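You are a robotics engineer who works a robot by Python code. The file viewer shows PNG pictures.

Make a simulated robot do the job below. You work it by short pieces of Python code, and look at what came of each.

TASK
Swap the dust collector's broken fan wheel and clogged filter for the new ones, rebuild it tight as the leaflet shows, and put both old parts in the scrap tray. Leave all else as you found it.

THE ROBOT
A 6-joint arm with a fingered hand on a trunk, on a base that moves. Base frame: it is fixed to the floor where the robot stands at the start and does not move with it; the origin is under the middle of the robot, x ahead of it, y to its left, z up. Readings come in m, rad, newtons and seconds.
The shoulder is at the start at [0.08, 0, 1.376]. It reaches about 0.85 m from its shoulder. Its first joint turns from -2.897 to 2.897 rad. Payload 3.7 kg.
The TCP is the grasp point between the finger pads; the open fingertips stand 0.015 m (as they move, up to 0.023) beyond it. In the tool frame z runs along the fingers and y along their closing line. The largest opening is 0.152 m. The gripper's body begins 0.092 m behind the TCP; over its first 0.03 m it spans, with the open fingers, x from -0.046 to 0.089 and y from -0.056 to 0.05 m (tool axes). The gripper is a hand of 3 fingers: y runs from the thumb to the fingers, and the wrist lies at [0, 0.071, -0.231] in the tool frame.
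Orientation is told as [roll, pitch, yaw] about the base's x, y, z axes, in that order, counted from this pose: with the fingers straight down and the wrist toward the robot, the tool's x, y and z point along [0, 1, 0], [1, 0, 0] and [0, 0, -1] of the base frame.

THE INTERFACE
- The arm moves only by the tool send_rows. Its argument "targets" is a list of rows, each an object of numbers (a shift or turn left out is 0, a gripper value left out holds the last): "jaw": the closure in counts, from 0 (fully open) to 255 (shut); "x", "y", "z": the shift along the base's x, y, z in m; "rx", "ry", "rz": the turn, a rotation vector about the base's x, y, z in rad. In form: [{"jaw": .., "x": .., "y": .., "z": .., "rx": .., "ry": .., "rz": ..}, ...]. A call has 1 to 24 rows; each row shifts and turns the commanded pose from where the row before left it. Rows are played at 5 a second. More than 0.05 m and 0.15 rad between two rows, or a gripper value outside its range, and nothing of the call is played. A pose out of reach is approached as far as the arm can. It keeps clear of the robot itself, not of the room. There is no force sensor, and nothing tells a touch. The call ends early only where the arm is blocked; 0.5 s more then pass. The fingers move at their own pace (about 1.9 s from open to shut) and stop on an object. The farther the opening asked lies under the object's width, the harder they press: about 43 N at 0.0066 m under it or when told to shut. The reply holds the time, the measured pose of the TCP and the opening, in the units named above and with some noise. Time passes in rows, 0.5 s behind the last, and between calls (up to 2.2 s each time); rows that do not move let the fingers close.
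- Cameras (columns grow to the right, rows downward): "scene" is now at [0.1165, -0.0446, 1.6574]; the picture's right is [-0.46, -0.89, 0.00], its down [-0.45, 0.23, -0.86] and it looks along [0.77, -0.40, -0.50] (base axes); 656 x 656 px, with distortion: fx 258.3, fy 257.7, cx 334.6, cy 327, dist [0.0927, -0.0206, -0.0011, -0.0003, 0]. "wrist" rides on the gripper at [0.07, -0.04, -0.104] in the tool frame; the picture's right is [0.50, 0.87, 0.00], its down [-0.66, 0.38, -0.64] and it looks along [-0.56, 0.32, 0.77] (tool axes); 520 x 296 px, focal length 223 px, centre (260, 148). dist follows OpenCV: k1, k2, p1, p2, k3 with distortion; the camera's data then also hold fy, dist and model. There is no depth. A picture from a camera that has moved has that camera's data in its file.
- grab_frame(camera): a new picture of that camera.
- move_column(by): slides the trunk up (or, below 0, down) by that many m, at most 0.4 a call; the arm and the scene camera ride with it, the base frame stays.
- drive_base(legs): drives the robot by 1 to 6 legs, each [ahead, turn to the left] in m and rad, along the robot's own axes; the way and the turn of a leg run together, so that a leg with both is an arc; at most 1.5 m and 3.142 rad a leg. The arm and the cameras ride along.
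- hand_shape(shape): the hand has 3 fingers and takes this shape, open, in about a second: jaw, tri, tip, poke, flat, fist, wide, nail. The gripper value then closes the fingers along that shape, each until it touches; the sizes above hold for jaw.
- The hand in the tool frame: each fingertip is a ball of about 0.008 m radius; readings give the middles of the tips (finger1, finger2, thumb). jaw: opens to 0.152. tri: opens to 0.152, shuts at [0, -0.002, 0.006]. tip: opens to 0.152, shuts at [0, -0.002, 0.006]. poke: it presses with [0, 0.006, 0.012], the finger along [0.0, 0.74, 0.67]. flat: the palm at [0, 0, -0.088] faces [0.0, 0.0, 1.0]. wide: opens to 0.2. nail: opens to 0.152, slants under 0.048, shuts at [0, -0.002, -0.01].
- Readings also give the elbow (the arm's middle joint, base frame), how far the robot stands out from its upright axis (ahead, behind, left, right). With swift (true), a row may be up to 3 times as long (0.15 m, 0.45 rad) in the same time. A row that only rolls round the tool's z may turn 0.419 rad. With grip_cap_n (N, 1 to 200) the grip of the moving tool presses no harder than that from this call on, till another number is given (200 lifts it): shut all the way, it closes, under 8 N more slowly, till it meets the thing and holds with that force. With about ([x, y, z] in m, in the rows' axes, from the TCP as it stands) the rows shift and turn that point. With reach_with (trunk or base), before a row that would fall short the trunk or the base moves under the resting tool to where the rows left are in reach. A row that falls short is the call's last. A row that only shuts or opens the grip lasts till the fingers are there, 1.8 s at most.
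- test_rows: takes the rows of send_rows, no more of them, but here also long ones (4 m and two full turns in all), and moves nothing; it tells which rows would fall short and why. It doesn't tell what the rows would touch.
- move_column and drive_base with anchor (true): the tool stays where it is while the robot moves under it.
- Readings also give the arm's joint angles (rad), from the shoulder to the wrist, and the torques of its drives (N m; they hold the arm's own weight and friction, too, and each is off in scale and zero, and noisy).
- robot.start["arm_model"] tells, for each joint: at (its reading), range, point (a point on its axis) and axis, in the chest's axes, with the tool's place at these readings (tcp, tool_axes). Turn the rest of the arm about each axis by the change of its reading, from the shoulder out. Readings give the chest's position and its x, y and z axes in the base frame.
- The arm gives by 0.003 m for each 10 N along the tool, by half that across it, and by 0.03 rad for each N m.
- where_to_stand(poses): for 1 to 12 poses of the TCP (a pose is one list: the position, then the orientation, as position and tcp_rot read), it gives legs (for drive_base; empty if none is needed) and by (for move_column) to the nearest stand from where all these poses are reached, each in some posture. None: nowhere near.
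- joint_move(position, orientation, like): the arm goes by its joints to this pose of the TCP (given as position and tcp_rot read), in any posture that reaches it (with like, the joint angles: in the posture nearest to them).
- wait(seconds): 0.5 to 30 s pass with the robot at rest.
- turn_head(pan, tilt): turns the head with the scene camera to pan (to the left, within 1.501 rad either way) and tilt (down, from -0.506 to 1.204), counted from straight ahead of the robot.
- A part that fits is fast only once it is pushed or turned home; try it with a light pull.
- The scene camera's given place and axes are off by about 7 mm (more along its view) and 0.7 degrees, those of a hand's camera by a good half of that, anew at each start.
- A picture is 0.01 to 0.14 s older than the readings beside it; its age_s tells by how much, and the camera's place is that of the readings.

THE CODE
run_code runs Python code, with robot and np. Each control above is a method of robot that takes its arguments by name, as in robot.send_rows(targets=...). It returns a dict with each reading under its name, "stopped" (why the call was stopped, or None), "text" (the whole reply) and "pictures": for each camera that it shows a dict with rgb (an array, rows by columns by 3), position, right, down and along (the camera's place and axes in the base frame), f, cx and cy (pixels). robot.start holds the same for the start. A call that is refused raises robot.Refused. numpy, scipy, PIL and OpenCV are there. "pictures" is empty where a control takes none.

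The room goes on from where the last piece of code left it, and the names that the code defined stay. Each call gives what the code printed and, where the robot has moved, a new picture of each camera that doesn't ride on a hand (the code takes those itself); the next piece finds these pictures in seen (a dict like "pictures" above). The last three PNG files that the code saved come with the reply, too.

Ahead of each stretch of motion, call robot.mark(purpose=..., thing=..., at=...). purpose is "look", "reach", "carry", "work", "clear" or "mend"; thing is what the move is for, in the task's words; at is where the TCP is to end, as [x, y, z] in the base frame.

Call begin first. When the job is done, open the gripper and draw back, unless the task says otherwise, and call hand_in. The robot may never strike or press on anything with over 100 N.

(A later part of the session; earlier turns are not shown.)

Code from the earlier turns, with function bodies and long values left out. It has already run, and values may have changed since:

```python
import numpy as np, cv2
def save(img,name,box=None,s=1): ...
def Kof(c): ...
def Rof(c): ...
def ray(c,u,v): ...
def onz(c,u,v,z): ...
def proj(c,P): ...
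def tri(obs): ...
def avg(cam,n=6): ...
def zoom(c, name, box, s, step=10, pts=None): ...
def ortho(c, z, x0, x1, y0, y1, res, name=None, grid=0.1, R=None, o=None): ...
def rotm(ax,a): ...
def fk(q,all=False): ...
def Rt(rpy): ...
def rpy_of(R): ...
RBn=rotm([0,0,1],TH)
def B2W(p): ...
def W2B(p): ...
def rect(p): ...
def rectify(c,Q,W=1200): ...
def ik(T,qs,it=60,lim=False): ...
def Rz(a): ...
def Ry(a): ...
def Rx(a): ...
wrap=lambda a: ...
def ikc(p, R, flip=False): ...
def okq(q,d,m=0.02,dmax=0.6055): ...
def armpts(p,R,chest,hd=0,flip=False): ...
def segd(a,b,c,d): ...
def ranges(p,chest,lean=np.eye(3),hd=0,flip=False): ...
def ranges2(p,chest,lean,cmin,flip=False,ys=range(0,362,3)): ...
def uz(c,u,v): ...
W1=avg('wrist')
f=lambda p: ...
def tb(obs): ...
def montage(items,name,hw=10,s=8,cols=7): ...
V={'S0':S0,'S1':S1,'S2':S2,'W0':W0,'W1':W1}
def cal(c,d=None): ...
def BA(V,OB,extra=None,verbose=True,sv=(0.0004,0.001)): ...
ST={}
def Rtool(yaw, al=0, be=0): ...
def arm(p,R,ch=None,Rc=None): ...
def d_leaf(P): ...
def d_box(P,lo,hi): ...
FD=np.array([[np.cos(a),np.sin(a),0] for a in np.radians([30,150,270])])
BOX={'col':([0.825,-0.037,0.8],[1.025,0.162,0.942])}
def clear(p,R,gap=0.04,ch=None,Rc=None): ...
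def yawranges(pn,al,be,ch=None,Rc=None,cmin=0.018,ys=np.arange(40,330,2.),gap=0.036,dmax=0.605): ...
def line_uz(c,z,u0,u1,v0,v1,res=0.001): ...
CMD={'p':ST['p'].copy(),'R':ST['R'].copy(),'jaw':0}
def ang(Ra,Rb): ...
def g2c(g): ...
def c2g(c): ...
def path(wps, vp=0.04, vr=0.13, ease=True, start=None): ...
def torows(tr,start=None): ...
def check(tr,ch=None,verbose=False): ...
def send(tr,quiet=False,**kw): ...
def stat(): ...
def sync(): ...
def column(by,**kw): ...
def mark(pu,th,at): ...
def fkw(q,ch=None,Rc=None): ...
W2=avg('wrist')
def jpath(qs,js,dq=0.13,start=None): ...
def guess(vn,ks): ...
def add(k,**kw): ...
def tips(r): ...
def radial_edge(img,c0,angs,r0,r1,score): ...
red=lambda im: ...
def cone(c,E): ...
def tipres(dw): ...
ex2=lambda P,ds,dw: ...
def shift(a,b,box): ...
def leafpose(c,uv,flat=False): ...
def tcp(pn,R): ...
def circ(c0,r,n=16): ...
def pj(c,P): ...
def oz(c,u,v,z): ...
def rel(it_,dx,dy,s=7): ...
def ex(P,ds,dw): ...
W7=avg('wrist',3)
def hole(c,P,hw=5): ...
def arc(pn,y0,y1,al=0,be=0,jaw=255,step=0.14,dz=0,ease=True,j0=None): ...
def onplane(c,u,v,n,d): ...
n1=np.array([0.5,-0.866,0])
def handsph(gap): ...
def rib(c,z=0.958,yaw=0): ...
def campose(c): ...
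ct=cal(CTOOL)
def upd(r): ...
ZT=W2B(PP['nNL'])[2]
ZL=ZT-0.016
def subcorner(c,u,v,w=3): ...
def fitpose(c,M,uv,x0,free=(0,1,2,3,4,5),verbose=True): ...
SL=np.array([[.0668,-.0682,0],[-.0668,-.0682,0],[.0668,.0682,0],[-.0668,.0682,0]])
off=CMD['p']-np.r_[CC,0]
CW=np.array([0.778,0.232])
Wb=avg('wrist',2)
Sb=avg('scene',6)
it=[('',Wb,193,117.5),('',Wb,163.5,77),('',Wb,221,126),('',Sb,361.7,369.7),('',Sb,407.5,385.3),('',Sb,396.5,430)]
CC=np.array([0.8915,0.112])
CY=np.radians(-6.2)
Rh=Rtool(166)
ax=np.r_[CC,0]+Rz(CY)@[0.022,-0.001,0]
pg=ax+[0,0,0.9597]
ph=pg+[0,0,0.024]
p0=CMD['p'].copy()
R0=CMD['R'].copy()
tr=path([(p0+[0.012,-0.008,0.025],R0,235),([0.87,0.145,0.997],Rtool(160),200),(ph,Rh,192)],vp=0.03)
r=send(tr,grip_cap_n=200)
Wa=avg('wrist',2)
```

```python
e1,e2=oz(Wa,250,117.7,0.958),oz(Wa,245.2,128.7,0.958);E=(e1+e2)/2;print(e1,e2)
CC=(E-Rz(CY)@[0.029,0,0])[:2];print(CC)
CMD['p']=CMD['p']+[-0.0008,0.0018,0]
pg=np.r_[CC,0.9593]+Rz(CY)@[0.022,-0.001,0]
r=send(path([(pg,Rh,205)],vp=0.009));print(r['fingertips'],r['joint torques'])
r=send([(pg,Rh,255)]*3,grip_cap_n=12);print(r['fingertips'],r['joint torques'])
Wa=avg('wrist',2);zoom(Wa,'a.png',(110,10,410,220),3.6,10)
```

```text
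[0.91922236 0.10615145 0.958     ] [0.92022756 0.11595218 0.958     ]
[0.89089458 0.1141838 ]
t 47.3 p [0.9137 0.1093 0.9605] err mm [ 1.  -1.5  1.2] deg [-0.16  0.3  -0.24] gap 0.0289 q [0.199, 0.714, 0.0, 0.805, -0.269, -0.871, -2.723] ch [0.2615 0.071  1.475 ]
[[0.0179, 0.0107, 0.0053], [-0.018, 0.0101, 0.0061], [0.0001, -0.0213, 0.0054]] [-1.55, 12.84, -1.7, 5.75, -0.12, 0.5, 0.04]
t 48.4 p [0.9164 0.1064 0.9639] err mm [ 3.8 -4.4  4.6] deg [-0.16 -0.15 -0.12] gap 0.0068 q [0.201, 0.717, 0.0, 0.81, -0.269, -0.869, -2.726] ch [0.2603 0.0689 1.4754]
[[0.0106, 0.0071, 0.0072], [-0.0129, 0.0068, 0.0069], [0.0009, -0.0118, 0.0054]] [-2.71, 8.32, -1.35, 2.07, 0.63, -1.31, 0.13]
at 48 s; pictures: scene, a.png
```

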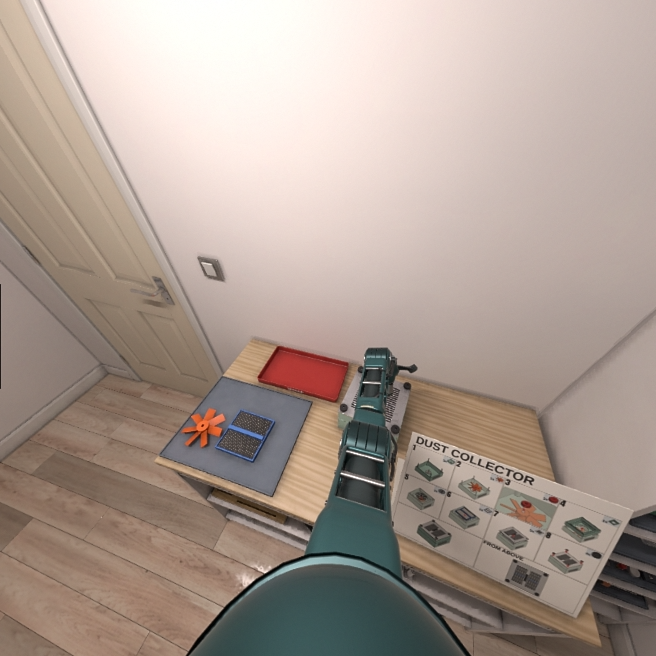

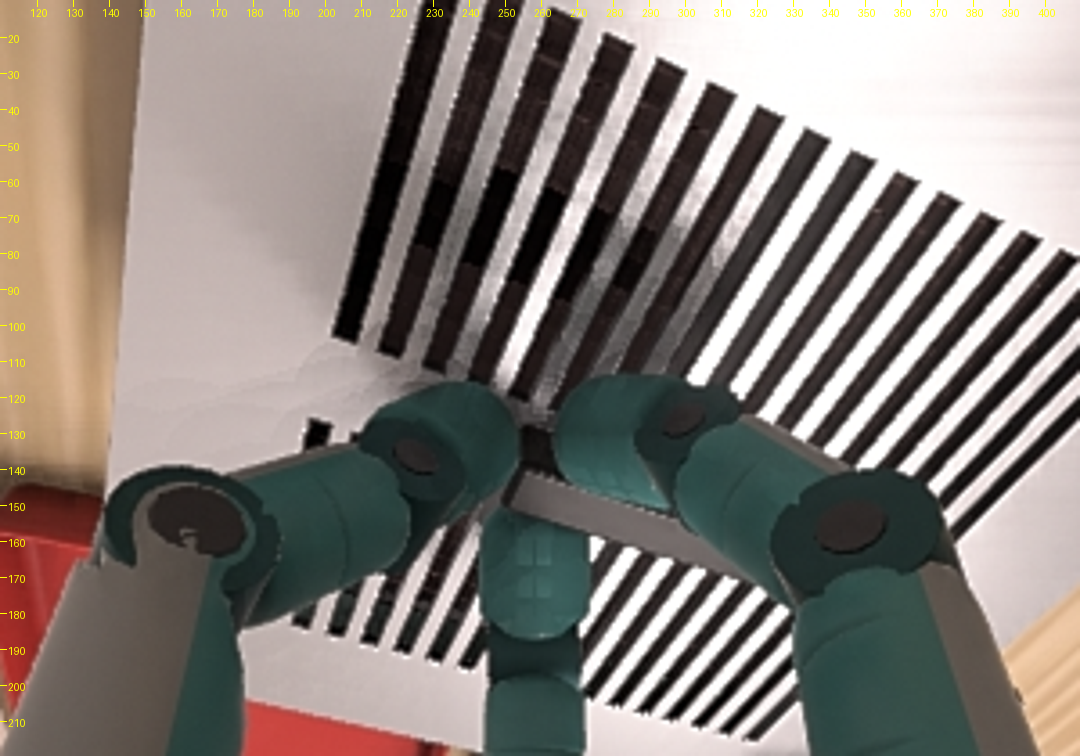

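```python
r=send([(pg,Rh,200)],grip_cap_n=200);print(r['fingertips'],r['joint torques'])
for dz in [0.003,0.003]:
    pg=pg-[0,0,dz];r=send([(pg,Rh,200)]);print(r['fingertips'],r['joint torques'])
Wa=avg('wrist',2);zoom(Wa,'a.png',(110,10,410,220),3.6,10)
```

```text
t 49.4 p [0.9123 0.1096 0.9611] err mm [-0.4 -1.2  1.8] deg [-0.06  0.36 -0.17] gap 0.0337 q [0.199, 0.712, 0.0, 0.813, -0.267, -0.876, -2.724] ch [0.2596 0.0697 1.4744]
[[0.0202, 0.012, 0.0065], [-0.0213, 0.0126, 0.0059], [-0.0002, -0.025, 0.0056]] [-1.16, 12.86, -2.02, 5.54, -0.4, 0.5, 0.0]
t 49.7 p [0.911  0.1096 0.9601] err mm [-1.7 -1.2  3.8] deg [-0.2   0.24 -0.23] gap 0.0341 q [0.199, 0.714, 0.0, 0.805, -0.269, -0.867, -2.721] ch [0.2596 0.0701 1.4751]
[[0.0202, 0.012, 0.0065], [-0.0217, 0.012, 0.0061], [-0.0002, -0.025, 0.0056]] [-1.3, 11.14, -1.73, 4.44, -0.34, 0.42, 0.06]
t 50.4 p [0.9129 0.1087 0.9597] err mm [ 0.3 -2.1  6.4] deg [-0.27 -0.04 -0.14] gap 0.0345 q [0.199, 0.724, 0.0, 0.78, -0.274, -0.85, -2.716] ch [0.2565 0.0708 1.4738]
[[0.0196, 0.0127, 0.0054], [-0.0201, 0.0121, 0.0045], [0.0, -0.0249, 0.0058]] [-1.16, 9.0, -1.64, 2.86, -0.02, 0.25, 0.06]
at 50 s; pictures: scene, a.png
```

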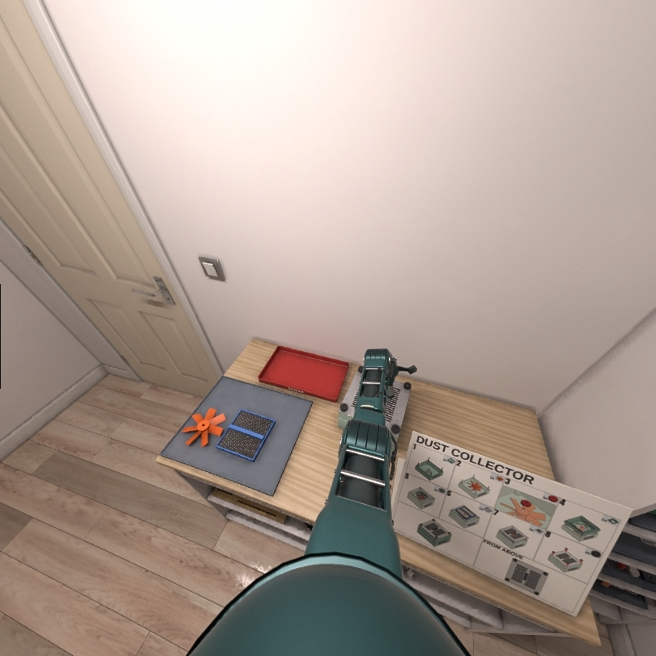

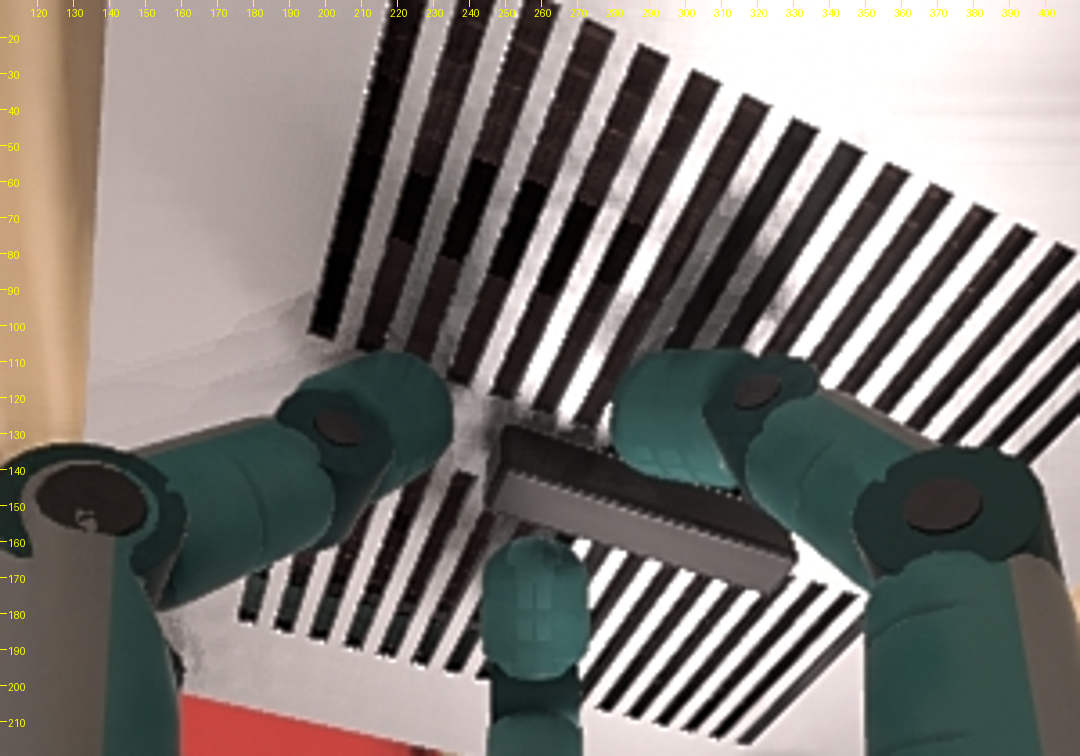

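```python
e1,e2=oz(Wa,248.5,141,0.958),oz(Wa,244,151,0.958);e3,e4=oz(Wa,330,165,0.958),oz(Wa,321.5,174.5,0.958);print(e1,e2,e3,e4)
CC=((e1+e2+e3+e4)/4)[:2];d=(e1+e2-e3-e4);CY=np.arctan2(d[1],d[0]);print(CC,np.degrees(CY))
pg=pg+[0,0.001,0.0015]
r=send([(pg,Rh,255)]*4,grip_cap_n=12);print(r['fingertips'],r['joint torques'])
def held(c,yaw,z=None):
    # hand pose for the collector at centre c, yaw
    Rr=Rz(yaw-G['yaw']);return np.r_[c,0]+Rr@G['off'],Rr@G['R'],255
G=dict(yaw=CY,off=pg-np.r_[CC,0],R=Rh)
mark('carry','dust collector: to the front of the bench',held(CW,0)[0])
tr=path([held((0.875,0.132),CY*0.6),held((0.85,0.138),CY*0.3)],vp=0.012);check(tr)
r=send(tr);print(r['fingertips'],r['joint torques'])
Wb=avg('wrist',2);zoom(Wb,'a.png',(0,0,520,296),2.2,20,pts=np.vstack([pj(Wb,rib((0.85,0.138),0.958,CY*.3)),pj(Wb,SL@Rz(CY*.3).T+np.r_[0.85,0.138,ZL])]))
```

```text
[0.91969916 0.10574675 0.958     ] [0.92048387 0.11435037 0.958     ] [0.86203273 0.11064307 0.958     ] [0.86342641 0.12062465 0.958     ]
[0.89141054 0.11284121] -5.561323023793709
t 51.7 p [0.9255 0.1073 0.9708] err mm [12.9 -4.5 16. ] deg [-0.24 -1.39 -0.08] gap 0.0198 q [0.202, 0.737, 0.0, 0.782, -0.276, -0.841, -2.717] ch [0.2601 0.0699 1.4756]
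[[0.0082, 0.0054, 0.0018], [-0.011, 0.0065, 0.0026], [0.0001, -0.0071, 0.0018]] [-4.2, -3.13, -1.83, -4.75, 1.56, -3.62, 0.06]
rows 6 bad [] d 0.551..0.583 maxdq 0.08 {'armleaf': (0.114, 0), 'handleaf': (0.131, 5), 'wall': (0.136, 0), 'table': (0.107, 0)}
t 53.4 p [0.8687 0.1402 0.9613] err mm [-2.5  1.8  6.5] deg [-0.3   0.46 -0.47] gap 0.0 q [0.141, 0.543, 0.0, 1.127, -0.236, -1.018, -2.777] ch [0.2587 0.0739 1.4755]
[[0.0061, 0.0045, 0.006], [-0.0072, 0.0031, 0.0063], [-0.0003, -0.0089, 0.0059]] [0.15, 9.99, -2.09, 4.55, -1.0, 1.31, -0.17]
at 53 s; pictures: scene, a.png
```

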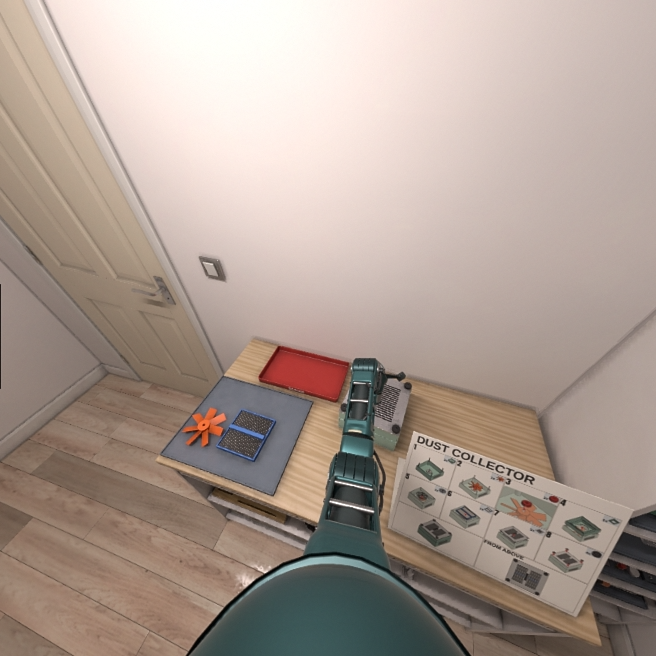

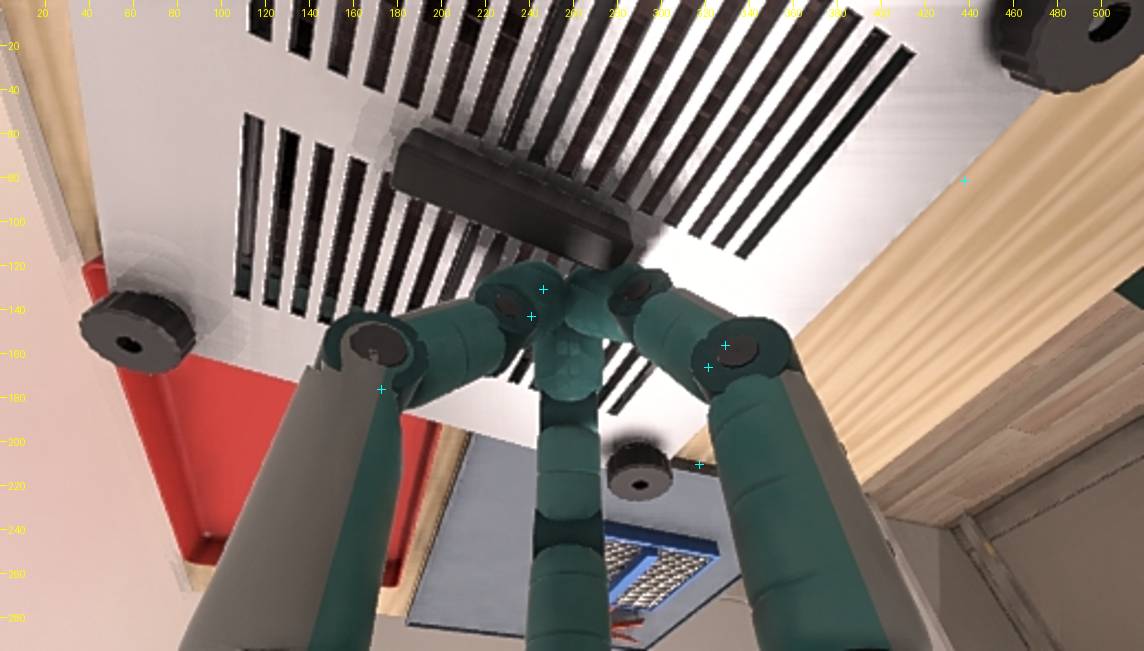

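```python
p0=CMD['p'].copy();R0=CMD['R'].copy()
Rh=Rtool(150+np.degrees(CY));ph=np.r_[CC,0.995]+Rz(CY)@[0.0,-0.006,0]
mark('mend','dust collector (lid rib): change the hand shape',ph)
r=send(path([(p0+[0.002,-0.002,0.03],R0,255),(ph,Rh,200)],vp=0.02),grip_cap_n=200)
r=upd(robot.hand_shape(shape='nail'));CMD['jaw']=0;print(r['text'])
r=send([(ph,Rh,185)]);print(r['fingertips'])
Wa=avg('wrist',2);zoom(Wa,'a.png',(0,0,520,296),2.2,20,pts=np.vstack([pj(Wa,rib(CC,0.958,CY)),pj(Wa,SL@Rz(CY).T+np.r_[CC,ZL])]))
```

```text
t 55.2 p [0.891  0.1072 0.9966] err mm [0.2 0.3 1.6] deg [-0.11  0.47 -0.12] gap 0.0316 q [0.154, 0.66, 0.0, 1.045, -0.483, -1.199, -2.347] ch [0.2614 0.0696 1.476 ]
t: 56.1
position: [0.8885, -0.1262, 0.9964]
tcp_rot: [0.007, -0.003, 2.261]
finger_gap: 0.1411
shape: nail
fingertips: [[0.0721, 0.042, 0.0073], [-0.0717, 0.0423, 0.0063], [-0.0001, -0.0831, 0.0056]]
joint angles: [0.154, 0.658, 0.0, 1.049, -0.483, -1.201, -2.351]
joint torques: [-1.44, 14.48, -1.62, 6.88, -0.51, 0.51, 0.04]
elbow: [0.5847, -0.0332, 1.2269]
trunk travel left (down, up): [-0.837, 0.003]
robot x, y, heading: [0.2718, 0.0017, 0.008]
stands out: [0.683, 0.268, 0.304, 0.304]
chest position: [0.2702, -0.0004, 1.476]
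chest axes: [[1.0, 0.0063, 0.0], [-0.0063, 1.0, 0.0], [0.0, 0.0, 1.0]]
head pan, tilt: [0.049, 0.75]
t 58.8 p [0.8905 0.1073 0.9965] err mm [-0.4  0.5  1.5] deg [-0.15  0.48 -0.02] gap 0.0356 q [0.154, 0.658, 0.0, 1.049, -0.483, -1.201, -2.349] ch [0.2611 0.0695 1.476 ]
[[0.0162, 0.0097, -0.0139], [-0.0174, 0.0098, -0.0137], [-0.0005, -0.0245, -0.0114]]
at 59 s; pictures: scene, a.png
```

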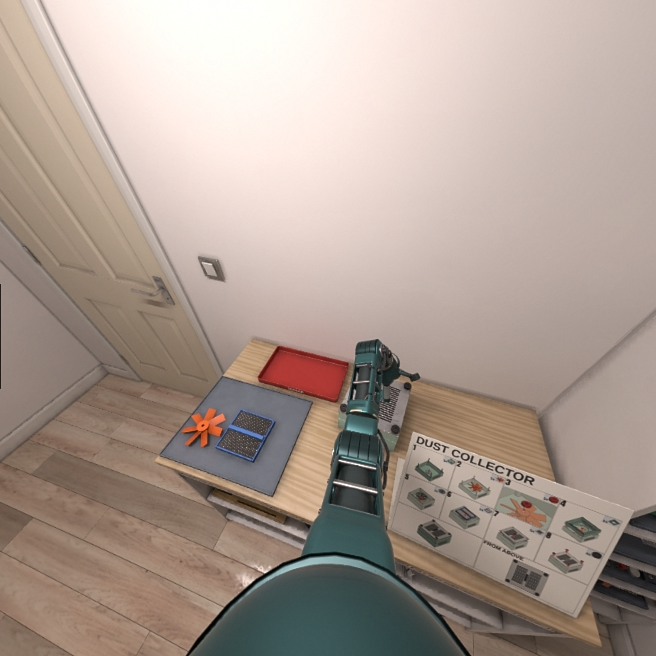

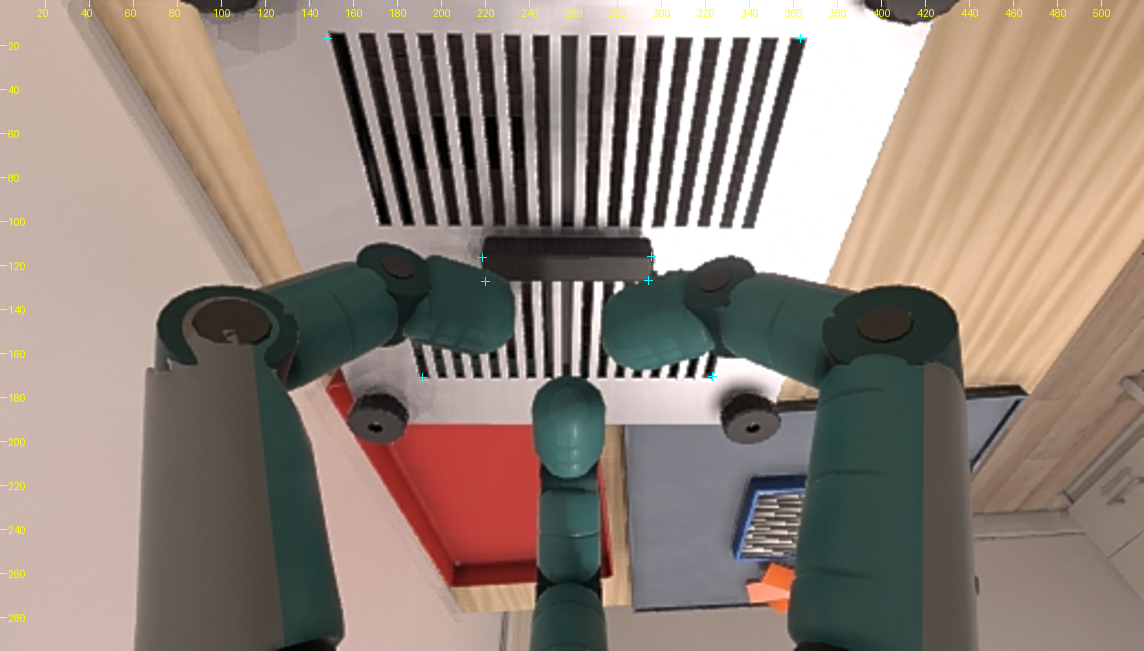

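```python
Wn=Wa
prs=[('slot NR',(363.5,17),(415,24)),('slot FL',(191.5,171),(106.5,134.5)),('slot NL',(324,170.5),(278,188)),('slot in FR',(171.5,102),(114,16.5)),('slot in NR',(342,103),(338,117)),('ribTop FL',(220,127),(176.7,84.5)),('ribTop FR',(219,116),(181,67)),('ribBot FR',(220,107),(188,57.5)),('nutFL',(170,193.3),(58,156)),('nutNL',(340.5,194.3),(290,219.7))]
montage([(n,Wn,*a) for n,a,b in prs]+[(n,Wb,*b) for n,a,b in prs],'a.png',hw=8,s=7,cols=10)
for n,a,b in prs:
    P,e=tri([(cal(Wn),*a),(cal(Wb),*b)]);print(n,np.round(W2B(P),4),e)
print([np.round([onplane(ct,u,v,n1,0.0095)@FD[0],onplane(ct,u,v,n1,0.0095)[2]],4) for u,v in [(323.5,126),(402,147)]])
```

```text
slot NR [0.818  0.0519 0.9446] [array([0.8, 1.1]), array([-0.3, -1.8])]
slot FL [0.966  0.1771 0.9414] [array([-0.2,  0.7]), array([ 0.6, -0.9])]
slot NL [0.8263 0.2033 0.9301] [array([0. , 0.9]), array([ 0.3, -1. ])]
slot in FR [0.9623 0.1023 0.9322] [array([ 0.7, -0.2]), array([-1.3, -0.4])]
slot in NR [0.8225 0.1124 0.942 ] [array([0.1, 0.2]), array([-0. , -0.3])]
ribTop FL [0.9234 0.1212 0.948 ] [array([0., 0.]), array([-0., -0.])]
ribTop FR [0.9221 0.1105 0.9481] [array([-0.2, -0.1]), array([0.3, 0.2])]
ribBot FR [0.9215 0.1078 0.9387] [array([0.4, 0.1]), array([-0.5, -0.5])]
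nutFL [0.9824 0.1812 0.9652] [array([0.3, 0.5]), array([-0.3, -0.9])]
nutNL [0.8165 0.2063 0.9606] [array([-0. ,  0.3]), array([ 0.1, -0.3])]
[array([ 0.0418, -0.0177]), array([ 0.0636, -0.0464])]
at 59 s; pictures: a.png
```

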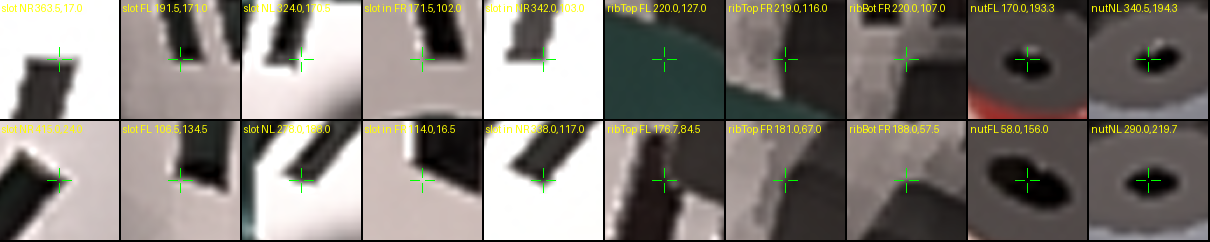

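```python
prs=[('RNin',{'W6':(130.3,87.2),'W3':(205.3,173)}),('LNin',{'W6':(155.3,94),'W3':(212,179.3),'W7':(147,121)}),('LN',{'W6':(229.5,115),'W3':(231.5,199),'W7':(226.5,149.5)}),('LF',{'W6':(206,206.5),'W3':(175,233.7),'W5':(214.5,293.3)}),
('rtNR',{'W3':(188.5,191.6),'W5':(232.7,266.3),'W2':(199,235.5)}),('rtFR',{'W3':(160.7,209.3),'W5':(208.7,279.3)}),('rtNL',{'W3':(193,194.3),'W5':(236.7,268.2)})]
V['W7']=W7
montage([(n+vn,V[vn],*uv) for n,o in prs for vn,uv in o.items()],'a.png',hw=8,s=8,cols=9)
for n,o in prs:
    P,e=tri([(cal(V[vn]),*uv) for vn,uv in o.items() if vn not in('W2','W7')]);print(n,np.round(W2B(P),4),e)
zoom(W2,'b.png',(150,200,250,270),10,5,pts=pj(W2,rib((0.9228,0.0697),0.958)))
zoom(W1,'c.png',(150,245,250,296),10,5,pts=pj(W1,rib((0.9228,0.0697),0.958)))
```

```text
RNin [0.8561 0.0608 0.9455] [array([ 0. , -0.4]), array([-0.1,  0.2])]
LNin [0.8561 0.0787 0.9454] [array([ 0. , -0.4]), array([-0.1,  0.1])]
LN [0.8563 0.1373 0.9473] [array([-0.1,  0.7]), array([ 0.2, -0.3])]
LF [0.989  0.1393 0.9459] [array([-0.3, -0.1]), array([0. , 0.7]), array([ 0.1, -0.6])]
rtNR [0.8944 0.0636 0.9606] [array([-1.1,  0.8]), array([ 0.9, -0.8])]
rtFR [0.9499 0.0634 0.9605] [array([-0.4,  0.3]), array([ 0.3, -0.3])]
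rtNL [0.8909 0.0709 0.9635] [array([-0.9,  0.6]), array([ 0.7, -0.6])]
at 59 s; pictures: a.png, b.png, c.png
```

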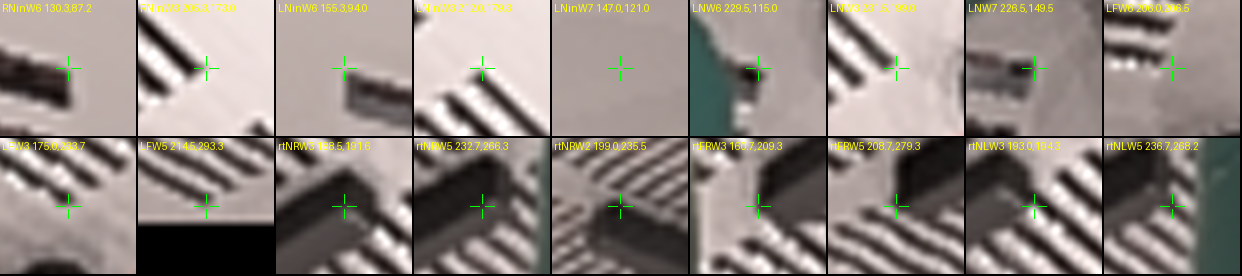

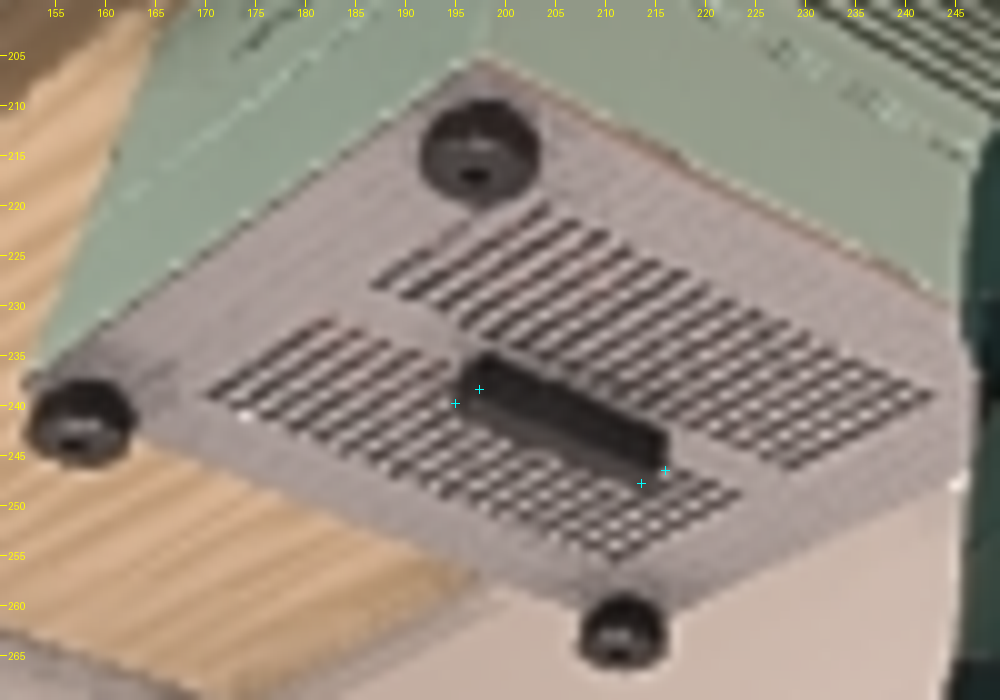

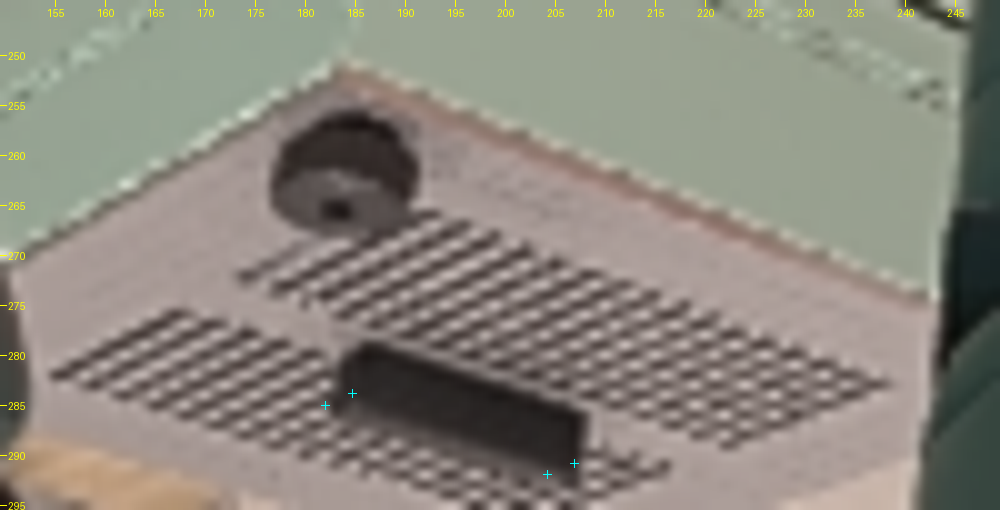

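```python
ZL=0.9457
uv=[subcorner(Wn,*p) for p in [(149.5,14),(365.5,17)]]+[(192.5,171),(323,171)]
SL=np.array([[.0665,-.0678,0],[-.0665,-.0678,0],[.0665,.0678,0],[-.0665,.0678,0]])
x=fitpose(Wn,np.vstack([SL,[[.08625,.08625,.0142],[-.08625,.08625,.0142]]]),uv+[(170,193.3),(340.5,194.3)],[*CC,ZL,0,0,CY],free=(0,1,2,5))
CC=x[:2];CY=x[5]
Rh=Rtool(166);ax=np.r_[CC,0]+Rz(CY)@[0.021,-0.001,0]
pg=ax+[0,0,0.9445];mark('reach','dust collector (lid rib)',pg)
r=send(path([(pg+[-0.004,0,0.026],Rh,172),(pg+[0,0,0.016],Rh,172)],vp=0.015));print(r['fingertips'],r['joint torques'])
Wa=avg('wrist',2);zoom(Wa,'a.png',(110,10,410,220),3.6,10,pts=pj(Wa,rib(CC,0.9595,CY)))
```

```text
pos [0.8909 0.1118 0.9451] deg [ 0.    0.   -6.37] res [ 0.2 -0.1 -0.2  0.4 -2.  -0.5 -0.1  0.   0.8  0.3  1.3 -0.4]
t 60.2 p [0.9119 0.1083 0.9622] err mm [ 0.2 -0.2  1.7] deg [-0.51  0.31 -0.05] gap 0.0492 q [0.197, 0.702, 0.0, 0.836, -0.271, -0.888, -2.728] ch [0.2614 0.0697 1.476 ]
[[0.0278, 0.0158, -0.0087], [-0.0279, 0.0155, -0.0091], [-0.0004, -0.0328, -0.0086]] [-1.39, 14.42, -1.7, 6.69, -0.34, 0.51, 0.05]
at 60 s; pictures: scene, a.png
```

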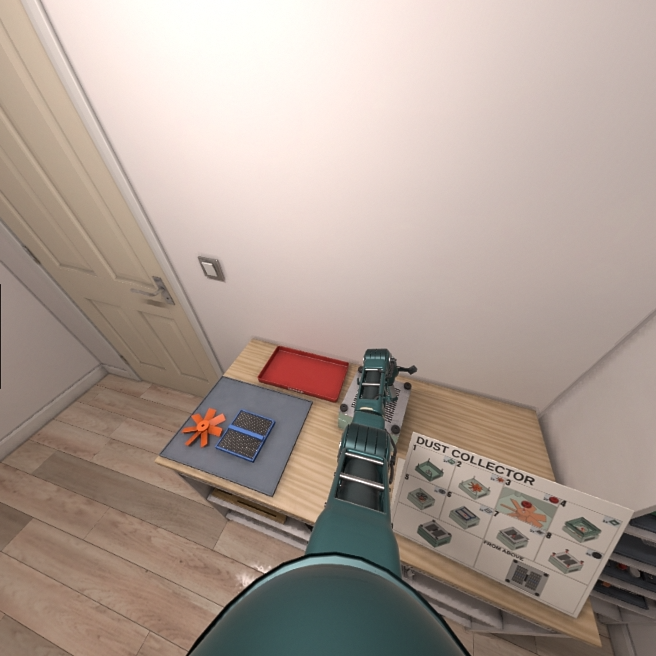

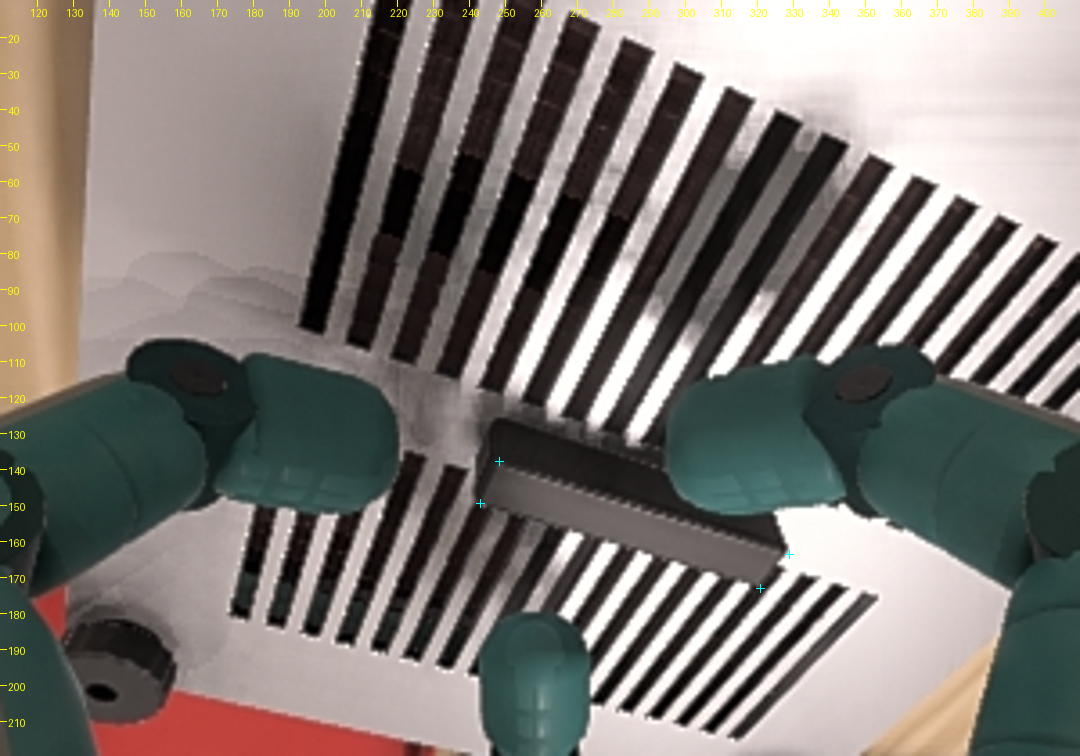

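```python
pg=np.r_[ax[:2]+[0.0005,0],0.9445]
r=send(path([(pg+[0,0,0.006],Rh,200),(pg,Rh,200)],vp=0.008));print(r['fingertips'],r['joint torques'])
r=send([(pg,Rh,221)]);print(r['fingertips'],r['joint torques'])
Wa=avg('wrist',2);zoom(Wa,'a.png',(110,10,410,220),3.6,10,pts=pj(Wa,rib(CC,0.9595,CY)))
```

```text
t 61.4 p [0.9122 0.1062 0.9455] err mm [ 0.1 -2.3  1. ] deg [-0.45  0.35 -0.25] gap 0.0313 q [0.201, 0.724, 0.0, 0.726, -0.29, -0.803, -2.698] ch [0.2612 0.0696 1.476 ]
[[0.0193, 0.0111, -0.0111], [-0.0197, 0.0111, -0.0107], [0.0003, -0.0239, -0.0114]] [-1.25, 15.31, -1.7, 6.67, -0.34, 0.66, 0.05]
t 62.5 p [0.9111 0.1078 0.9465] err mm [-1.  -0.7  2. ] deg [-0.56  0.33  0.  ] gap 0.0197 q [0.199, 0.726, 0.0, 0.728, -0.29, -0.806, -2.698] ch [0.261  0.0698 1.476 ]
[[0.0151, 0.0095, -0.0096], [-0.0153, 0.0093, -0.0108], [-0.0001, -0.0174, -0.0104]] [-0.75, 14.85, -1.48, 6.29, -0.4, 0.64, -0.04]
at 63 s; pictures: scene, a.png
```

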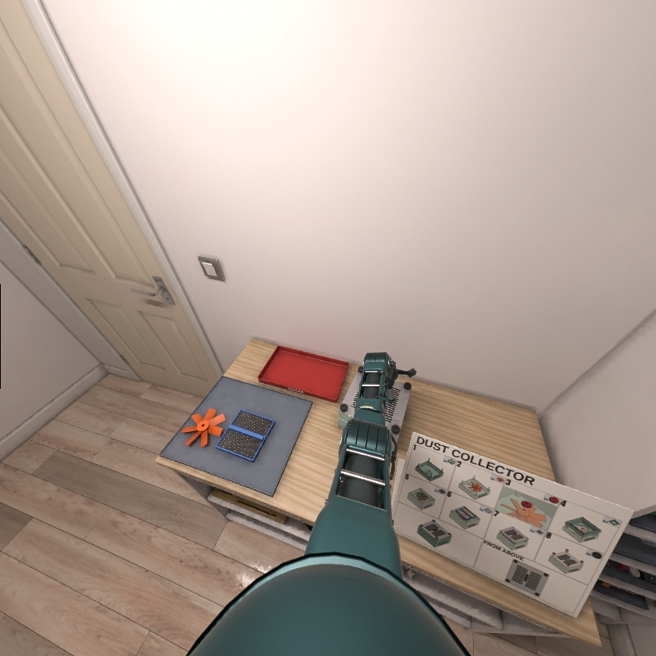

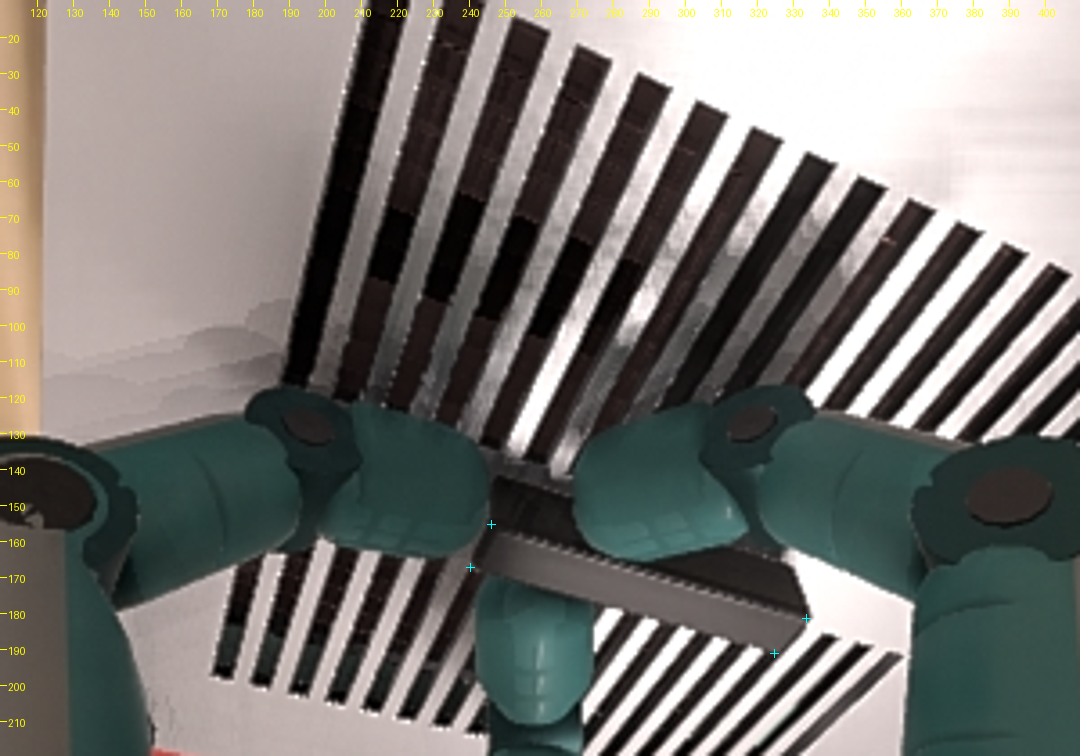

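```python
pg=pg-[0,0,0.0035]
r=send([(pg,Rh,221)]);print(r['fingertips'],r['joint torques'])
def held(c,yaw):
    Rr=Rz(yaw-G['yaw']);return np.r_[c,0]+Rr@G['off'],Rr@G['R'],G['jaw']
G=dict(yaw=CY,off=pg-np.r_[CC,0],R=Rh,jaw=221)
mark('carry','dust collector: to the front of the bench',held(CW,0)[0])
tr=path([held((0.862,0.128),CY*0.7)],vp=0.008);check(tr)
r=send(tr);print(r['fingertips'],r['joint torques'])
Wb=avg('wrist',2);zoom(Wb,'a.png',(0,0,520,296),2.2,20,pts=np.vstack([pj(Wb,rib((0.862,0.128),0.9595,CY*.7)),pj(Wb,SL@Rz(CY*.7).T+np.r_[0.862,0.128,ZL])]))
```

```text
t 63.1 p [0.9109 0.1079 0.9432] err mm [-1.2 -0.6  2.2] deg [-0.43  0.22 -0.12] gap 0.0209 q [0.201, 0.73, 0.0, 0.705, -0.295, -0.787, -2.691] ch [0.26   0.0711 1.4753]
[[0.0162, 0.0091, -0.0102], [-0.0159, 0.0094, -0.0103], [-0.0003, -0.0174, -0.0102]] [-1.2, 13.69, -1.89, 5.37, -0.28, 0.47, 0.09]
rows 6 bad [] d 0.568..0.589 maxdq 0.06 {'armleaf': (0.106, 0), 'handleaf': (0.121, 5), 'wall': (0.129, 0), 'table': (0.094, 0)}
t 64.8 p [0.878  0.1264 0.9505] err mm [-5.4  1.   9.5] deg [-0.5  -0.42  0.03] gap 0.0139 q [0.166, 0.586, 0.0, 0.991, -0.26, -0.92, -2.745] ch [0.2508 0.071  1.4762]
[[0.0055, 0.0028, -0.0171], [-0.0046, 0.0017, -0.0173], [-0.0005, -0.0106, -0.0176]] [-1.23, 10.93, -2.02, 3.74, 0.14, 0.19, 0.18]
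at 65 s; pictures: scene, a.png
```

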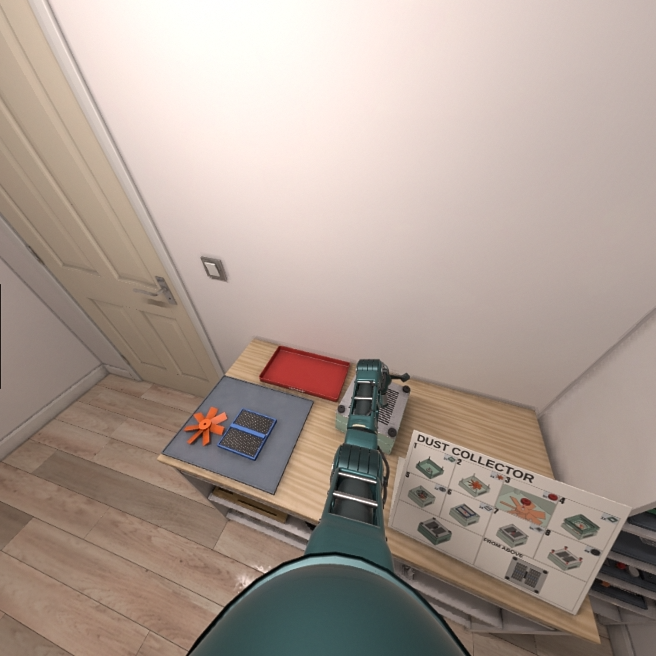

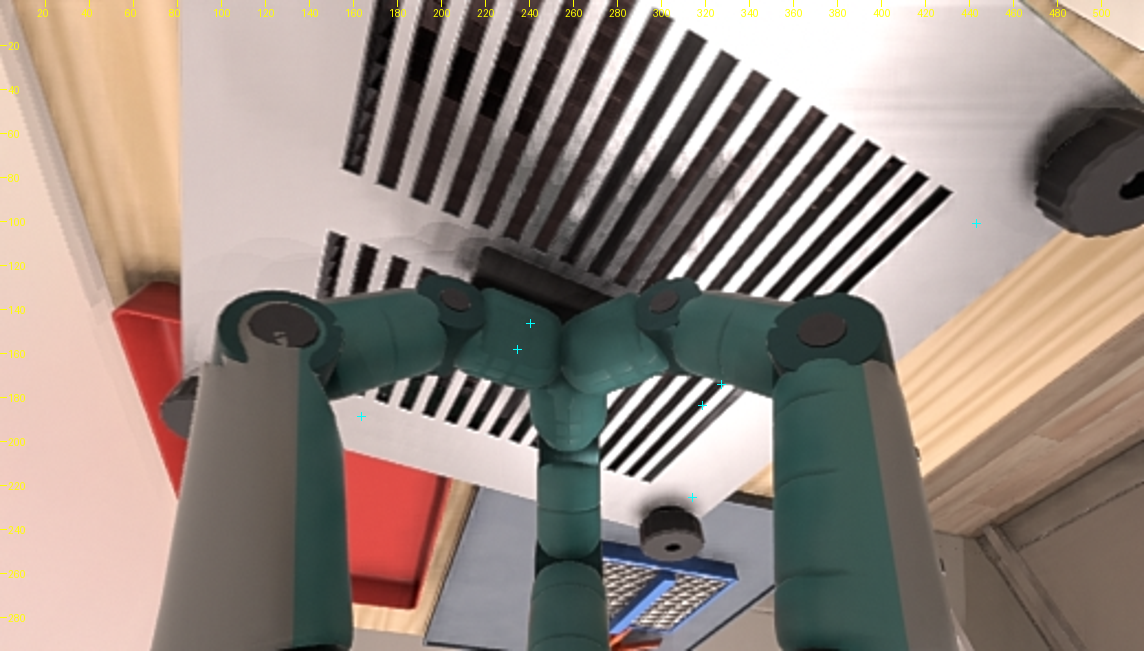

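```python
LIDM=dict(FR=[.0665,-.0678,0],NR=[-.0665,-.0678,0],FL=[.0665,.0678,0],NL=[-.0665,.0678,0],iFR=[.0665,-.009,0],iNR=[-.0665,-.009,0],iFL=[.0665,.009,0],iNL=[-.0665,.009,0],nNL=[-.08625,.08625,.0142],nFL=[.08625,.08625,.0142],nNR=[-.08625,-.08625,.0142],nFR=[.08625,-.08625,.0142])
x=fitpose(Wb,[LIDM[k] for k in ['NR','iFR','iFL','NL','nNL']],[(433,86.5),(155,75.5),(149,104.5),(295.5,218.5),(305.5,249)],[*CC,ZL,0,0,CY],free=(0,1,2,5))
CC=x[:2];CY=x[5]
def setcol(top=0.946):
    COL.update(c=np.array(CC),yaw=CY,top=top)
COL={};setcol()
def clear(p,R,gap=0.04,ch=None,Rc=None):
    q,d,S,E,E2,W=arm(p,R,ch,Rc);H=handsph(gap);HP=H[:,:3]@R.T+p
    t=np.linspace(0,1,12)[:,None]
    AP=np.vstack([E2+(W-E2)*t,E+(W-E)*t,S+(E-S)*t]);AR=np.r_[np.full(24,0.042),np.full(12,0.055)]
    o={'armleaf':(d_leaf(AP)-AR).min(),'handleaf':(d_leaf(HP)-H[:,3]).min(),'wall':(1.10-HP[:,0]-H[:,3]).min(),'table':(HP[:,2]-H[:,3]).min()-0.835}
    L=lambda P:(P-np.r_[COL['c'],0])@Rz(COL['yaw'])
    o['col']=(d_box(L(HP),[-.1,-.1,0.8],[.1,.1,COL['top']])-H[:,3]).min();o['armcol']=(d_box(L(AP),[-.1,-.1,0.8],[.1,.1,COL['top']+.015])-AR).min()
    for k,b in BOX.items(): o[k]=(d_box(HP,*b)-H[:,3]).min()
    return q,d,o
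TIPO=np.array([[0.0728,0.042,0.006],[-0.0728,0.042,0.006],[0,-0.084,0.006]])
def Rlow(yaw,dirdeg,t):
    # upright hand at yaw, tilted by t so that its side toward dirdeg goes down
    a=np.radians(dirdeg+90);return rotm([np.cos(a),np.sin(a),0],np.radians(t))@Rtool(yaw)
Rp=Rlow(166,350,16)
tipc=np.r_[CC,0.929]+Rz(CY)@[0.1+0.009,0.022,0]
for cz in [1.44,1.42,1.40]:
  for dp in [(0.012,0,0.035),(0.012,0,0),(0,0,0),(-0.1,0.02,0)]:
    p=tipc+dp-Rp@TIPO[2];q,d,o=clear(p,Rp,0.152,np.r_[ST['ch'][:2],cz]);print(cz,np.round(p,3),np.round(q,2),round(d,3),{k:round(float(v),3) for k,v in o.items()})
print(np.round(TIPO@Rp.T+tipc-Rp@TIPO[2],3))
```

```text
pos [0.8778 0.1186 0.9459] deg [ 0.   0.  -8.1] res [-0.   0.5 -0.4  0.2  0.  -0.5  0.5  0.   0.2 -0.4]
1.44 [0.924 0.144 0.993] [ 0.17  1.13  0.    0.24 -0.18 -0.98 -2.73] 0.63 {'armleaf': 0.179, 'handleaf': 0.138, 'wall': 0.084, 'table': 0.121, 'col': 0.019, 'armcol': 0.231}
1.44 [0.924 0.144 0.958] [ 0.17  1.08  0.    0.24 -0.19 -0.93 -2.72] 0.643 {'armleaf': 0.159, 'handleaf': 0.134, 'wall': 0.084, 'table': 0.086, 'col': 0.01, 'armcol': 0.196}
1.44 [0.912 0.144 0.958] [ 0.17  1.07  0.    0.24 -0.19 -0.93 -2.72] 0.632 {'armleaf': 0.158, 'handleaf': 0.124, 'wall': 0.096, 'table': 0.086, 'col': 0.0, 'armcol': 0.196}
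1.44 [0.812 0.164 0.958] [ 0.11  0.6   0.    1.17 -0.18 -1.39 -2.74] 0.544 {'armleaf': 0.13, 'handleaf': 0.093, 'wall': 0.196, 'table': 0.086, 'col': -0.009, 'armcol': 0.186}
1.42 [0.924 0.144 0.993] [ 0.17  1.16  0.    0.24 -0.18 -1.01 -2.74] 0.624 {'armleaf': 0.174, 'handleaf': 0.138, 'wall': 0.084, 'table': 0.121, 'col': 0.019, 'armcol': 0.231}
1.42 [0.924 0.144 0.958] [ 0.17  1.11  0.    0.24 -0.18 -0.96 -2.73] 0.636 {'armleaf': 0.155, 'handleaf': 0.134, 'wall': 0.084, 'table': 0.086, 'col': 0.01, 'armcol': 0.196}
1.42 [0.912 0.144 0.958] [ 0.17  1.1   0.    0.24 -0.19 -0.96 -2.73] 0.624 {'armleaf': 0.154, 'handleaf': 0.124, 'wall': 0.096, 'table': 0.086, 'col': 0.0, 'armcol': 0.196}
1.42 [0.812 0.164 0.958] [ 0.11  0.61  0.    1.23 -0.18 -1.46 -2.76] 0.535 {'armleaf': 0.126, 'handleaf': 0.093, 'wall': 0.196, 'table': 0.086, 'col': -0.009, 'armcol': 0.179}
1.4 [0.924 0.144 0.993] [ 0.17  1.19  0.    0.24 -0.17 -1.05 -2.75] 0.619 {'armleaf': 0.169, 'handleaf': 0.138, 'wall': 0.084, 'table': 0.121, 'col': 0.019, 'armcol': 0.231}
1.4 [0.924 0.144 0.958] [ 0.17  1.13  0.    0.24 -0.18 -0.99 -2.74] 0.629 {'armleaf': 0.151, 'handleaf': 0.134, 'wall': 0.084, 'table': 0.086, 'col': 0.01, 'armcol': 0.196}
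1.4 [0.912 0.144 0.958] [ 0.17  1.13  0.    0.24 -0.18 -0.99 -2.73] 0.618 {'armleaf': 0.149, 'handleaf': 0.124, 'wall': 0.096, 'table': 0.086, 'col': 0.0, 'armcol': 0.196}
1.4 [0.812 0.164 0.958] [ 0.11  0.62  0.    1.28 -0.17 -1.53 -2.77] 0.527 {'armleaf': 0.122, 'handleaf': 0.093, 'wall': 0.196, 'table': 0.086, 'col': -0.009, 'armcol': 0.173}
[[0.854 0.084 0.965]
 [0.889 0.225 0.962]
 [0.989 0.125 0.929]]
at 65 s; pictures: none, as the robot has not moved
```

```python
Rp=Rlow(168,350,14.5);tipc=np.r_[CC,0.930]+Rz(CY)@[0.1+0.0085,0.022,0]
PK=[tipc+dp-Rp@TIPO[2] for dp in [(0.009,0,0.036),(0.008,0,0),(0,0,0),(-0.05,0.01,0),(-0.102,0.02,0)]]
for cz in [1.34,1.32]:
  for p in PK:
    q,d,o=clear(p,Rp,0.152,np.r_[ST['ch'][:2],cz]);print(cz,np.round(p,3),np.round(q,2),round(d,3),{k:round(float(v),3) for k,v in o.items()})
p0=CMD['p'].copy();R0=CMD['R'].copy()
mark('mend','dust collector: let go of the rib',p0+[0.005,0.005,0.05])
r=send(path([(p0+[0.005,0.005,0.05],R0,150)],vp=0.025))
r=upd(robot.hand_shape(shape='jaw'));CMD['jaw']=0
mark('reach','dust collector (far wall)',PK[1])
r=column(-0.15,anchor=True)
```

```text
1.34 [0.919 0.142 0.993] [ 0.18  1.09  0.    0.67 -0.14 -1.34 -2.84] 0.593 {'armleaf': 0.118, 'handleaf': 0.133, 'wall': 0.088, 'table': 0.123, 'col': 0.018, 'armcol': 0.2}
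1.34 [0.918 0.142 0.957] [ 0.18  1.09  0.    0.55 -0.14 -1.22 -2.82] 0.6 {'armleaf': 0.113, 'handleaf': 0.128, 'wall': 0.089, 'table': 0.087, 'col': 0.007, 'armcol': 0.185}
1.34 [0.91  0.142 0.957] [ 0.18  1.02  0.    0.68 -0.14 -1.29 -2.83] 0.592 {'armleaf': 0.105, 'handleaf': 0.121, 'wall': 0.097, 'table': 0.087, 'col': 0.0, 'armcol': 0.175}
1.34 [0.86  0.152 0.957] [ 0.15  0.8   0.    1.16 -0.15 -1.54 -2.84] 0.545 {'armleaf': 0.101, 'handleaf': 0.094, 'wall': 0.147, 'table': 0.087, 'col': -0.009, 'armcol': 0.149}
1.34 [0.808 0.162 0.957] [ 0.11  0.64  0.    1.47 -0.16 -1.7  -2.83] 0.497 {'armleaf': 0.113, 'handleaf': 0.088, 'wall': 0.199, 'table': 0.087, 'col': -0.009, 'armcol': 0.149}
1.32 [0.919 0.142 0.993] [ 0.18  1.11  0.    0.71 -0.14 -1.4  -2.85] 0.59 {'armleaf': 0.11, 'handleaf': 0.133, 'wall': 0.088, 'table': 0.123, 'col': 0.018, 'armcol': 0.188}
1.32 [0.918 0.142 0.957] [ 0.18  1.08  0.    0.63 -0.14 -1.3  -2.83] 0.596 {'armleaf': 0.104, 'handleaf': 0.128, 'wall': 0.089, 'table': 0.087, 'col': 0.007, 'armcol': 0.173}
1.32 [0.91  0.142 0.957] [ 0.18  1.03  0.    0.75 -0.14 -1.36 -2.84] 0.588 {'armleaf': 0.099, 'handleaf': 0.121, 'wall': 0.097, 'table': 0.087, 'col': 0.0, 'armcol': 0.164}
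1.32 [0.86  0.152 0.957] [ 0.15  0.82  0.    1.19 -0.15 -1.6  -2.85] 0.54 {'armleaf': 0.099, 'handleaf': 0.094, 'wall': 0.147, 'table': 0.087, 'col': -0.009, 'armcol': 0.14}
1.32 [0.808 0.162 0.957] [ 0.11  0.67  0.    1.5  -0.16 -1.76 -2.84] 0.492 {'armleaf': 0.111, 'handleaf': 0.088, 'wall': 0.199, 'table': 0.087, 'col': -0.009, 'armcol': 0.141}
t 66.1 p [0.8876 0.1292 0.9928] err mm [-0.8 -1.2  1.8] deg [-0.31  0.44 -0.2 ] gap 0.0576 q [0.159, 0.604, 0.0, 1.136, -0.237, -1.087, -2.782] ch [0.2612 0.0703 1.4752]
t 69.8 p [0.8888 0.1302 0.9918] err mm [ 0.4 -0.2  0.8] deg [-0.41  0.33 -0.18] gap 0.1506 q [0.159, 0.735, 0.0, 1.471, -0.211, -1.541, -2.889] ch [0.2604 0.0703 1.3256]
at 70 s; pictures: scene
```

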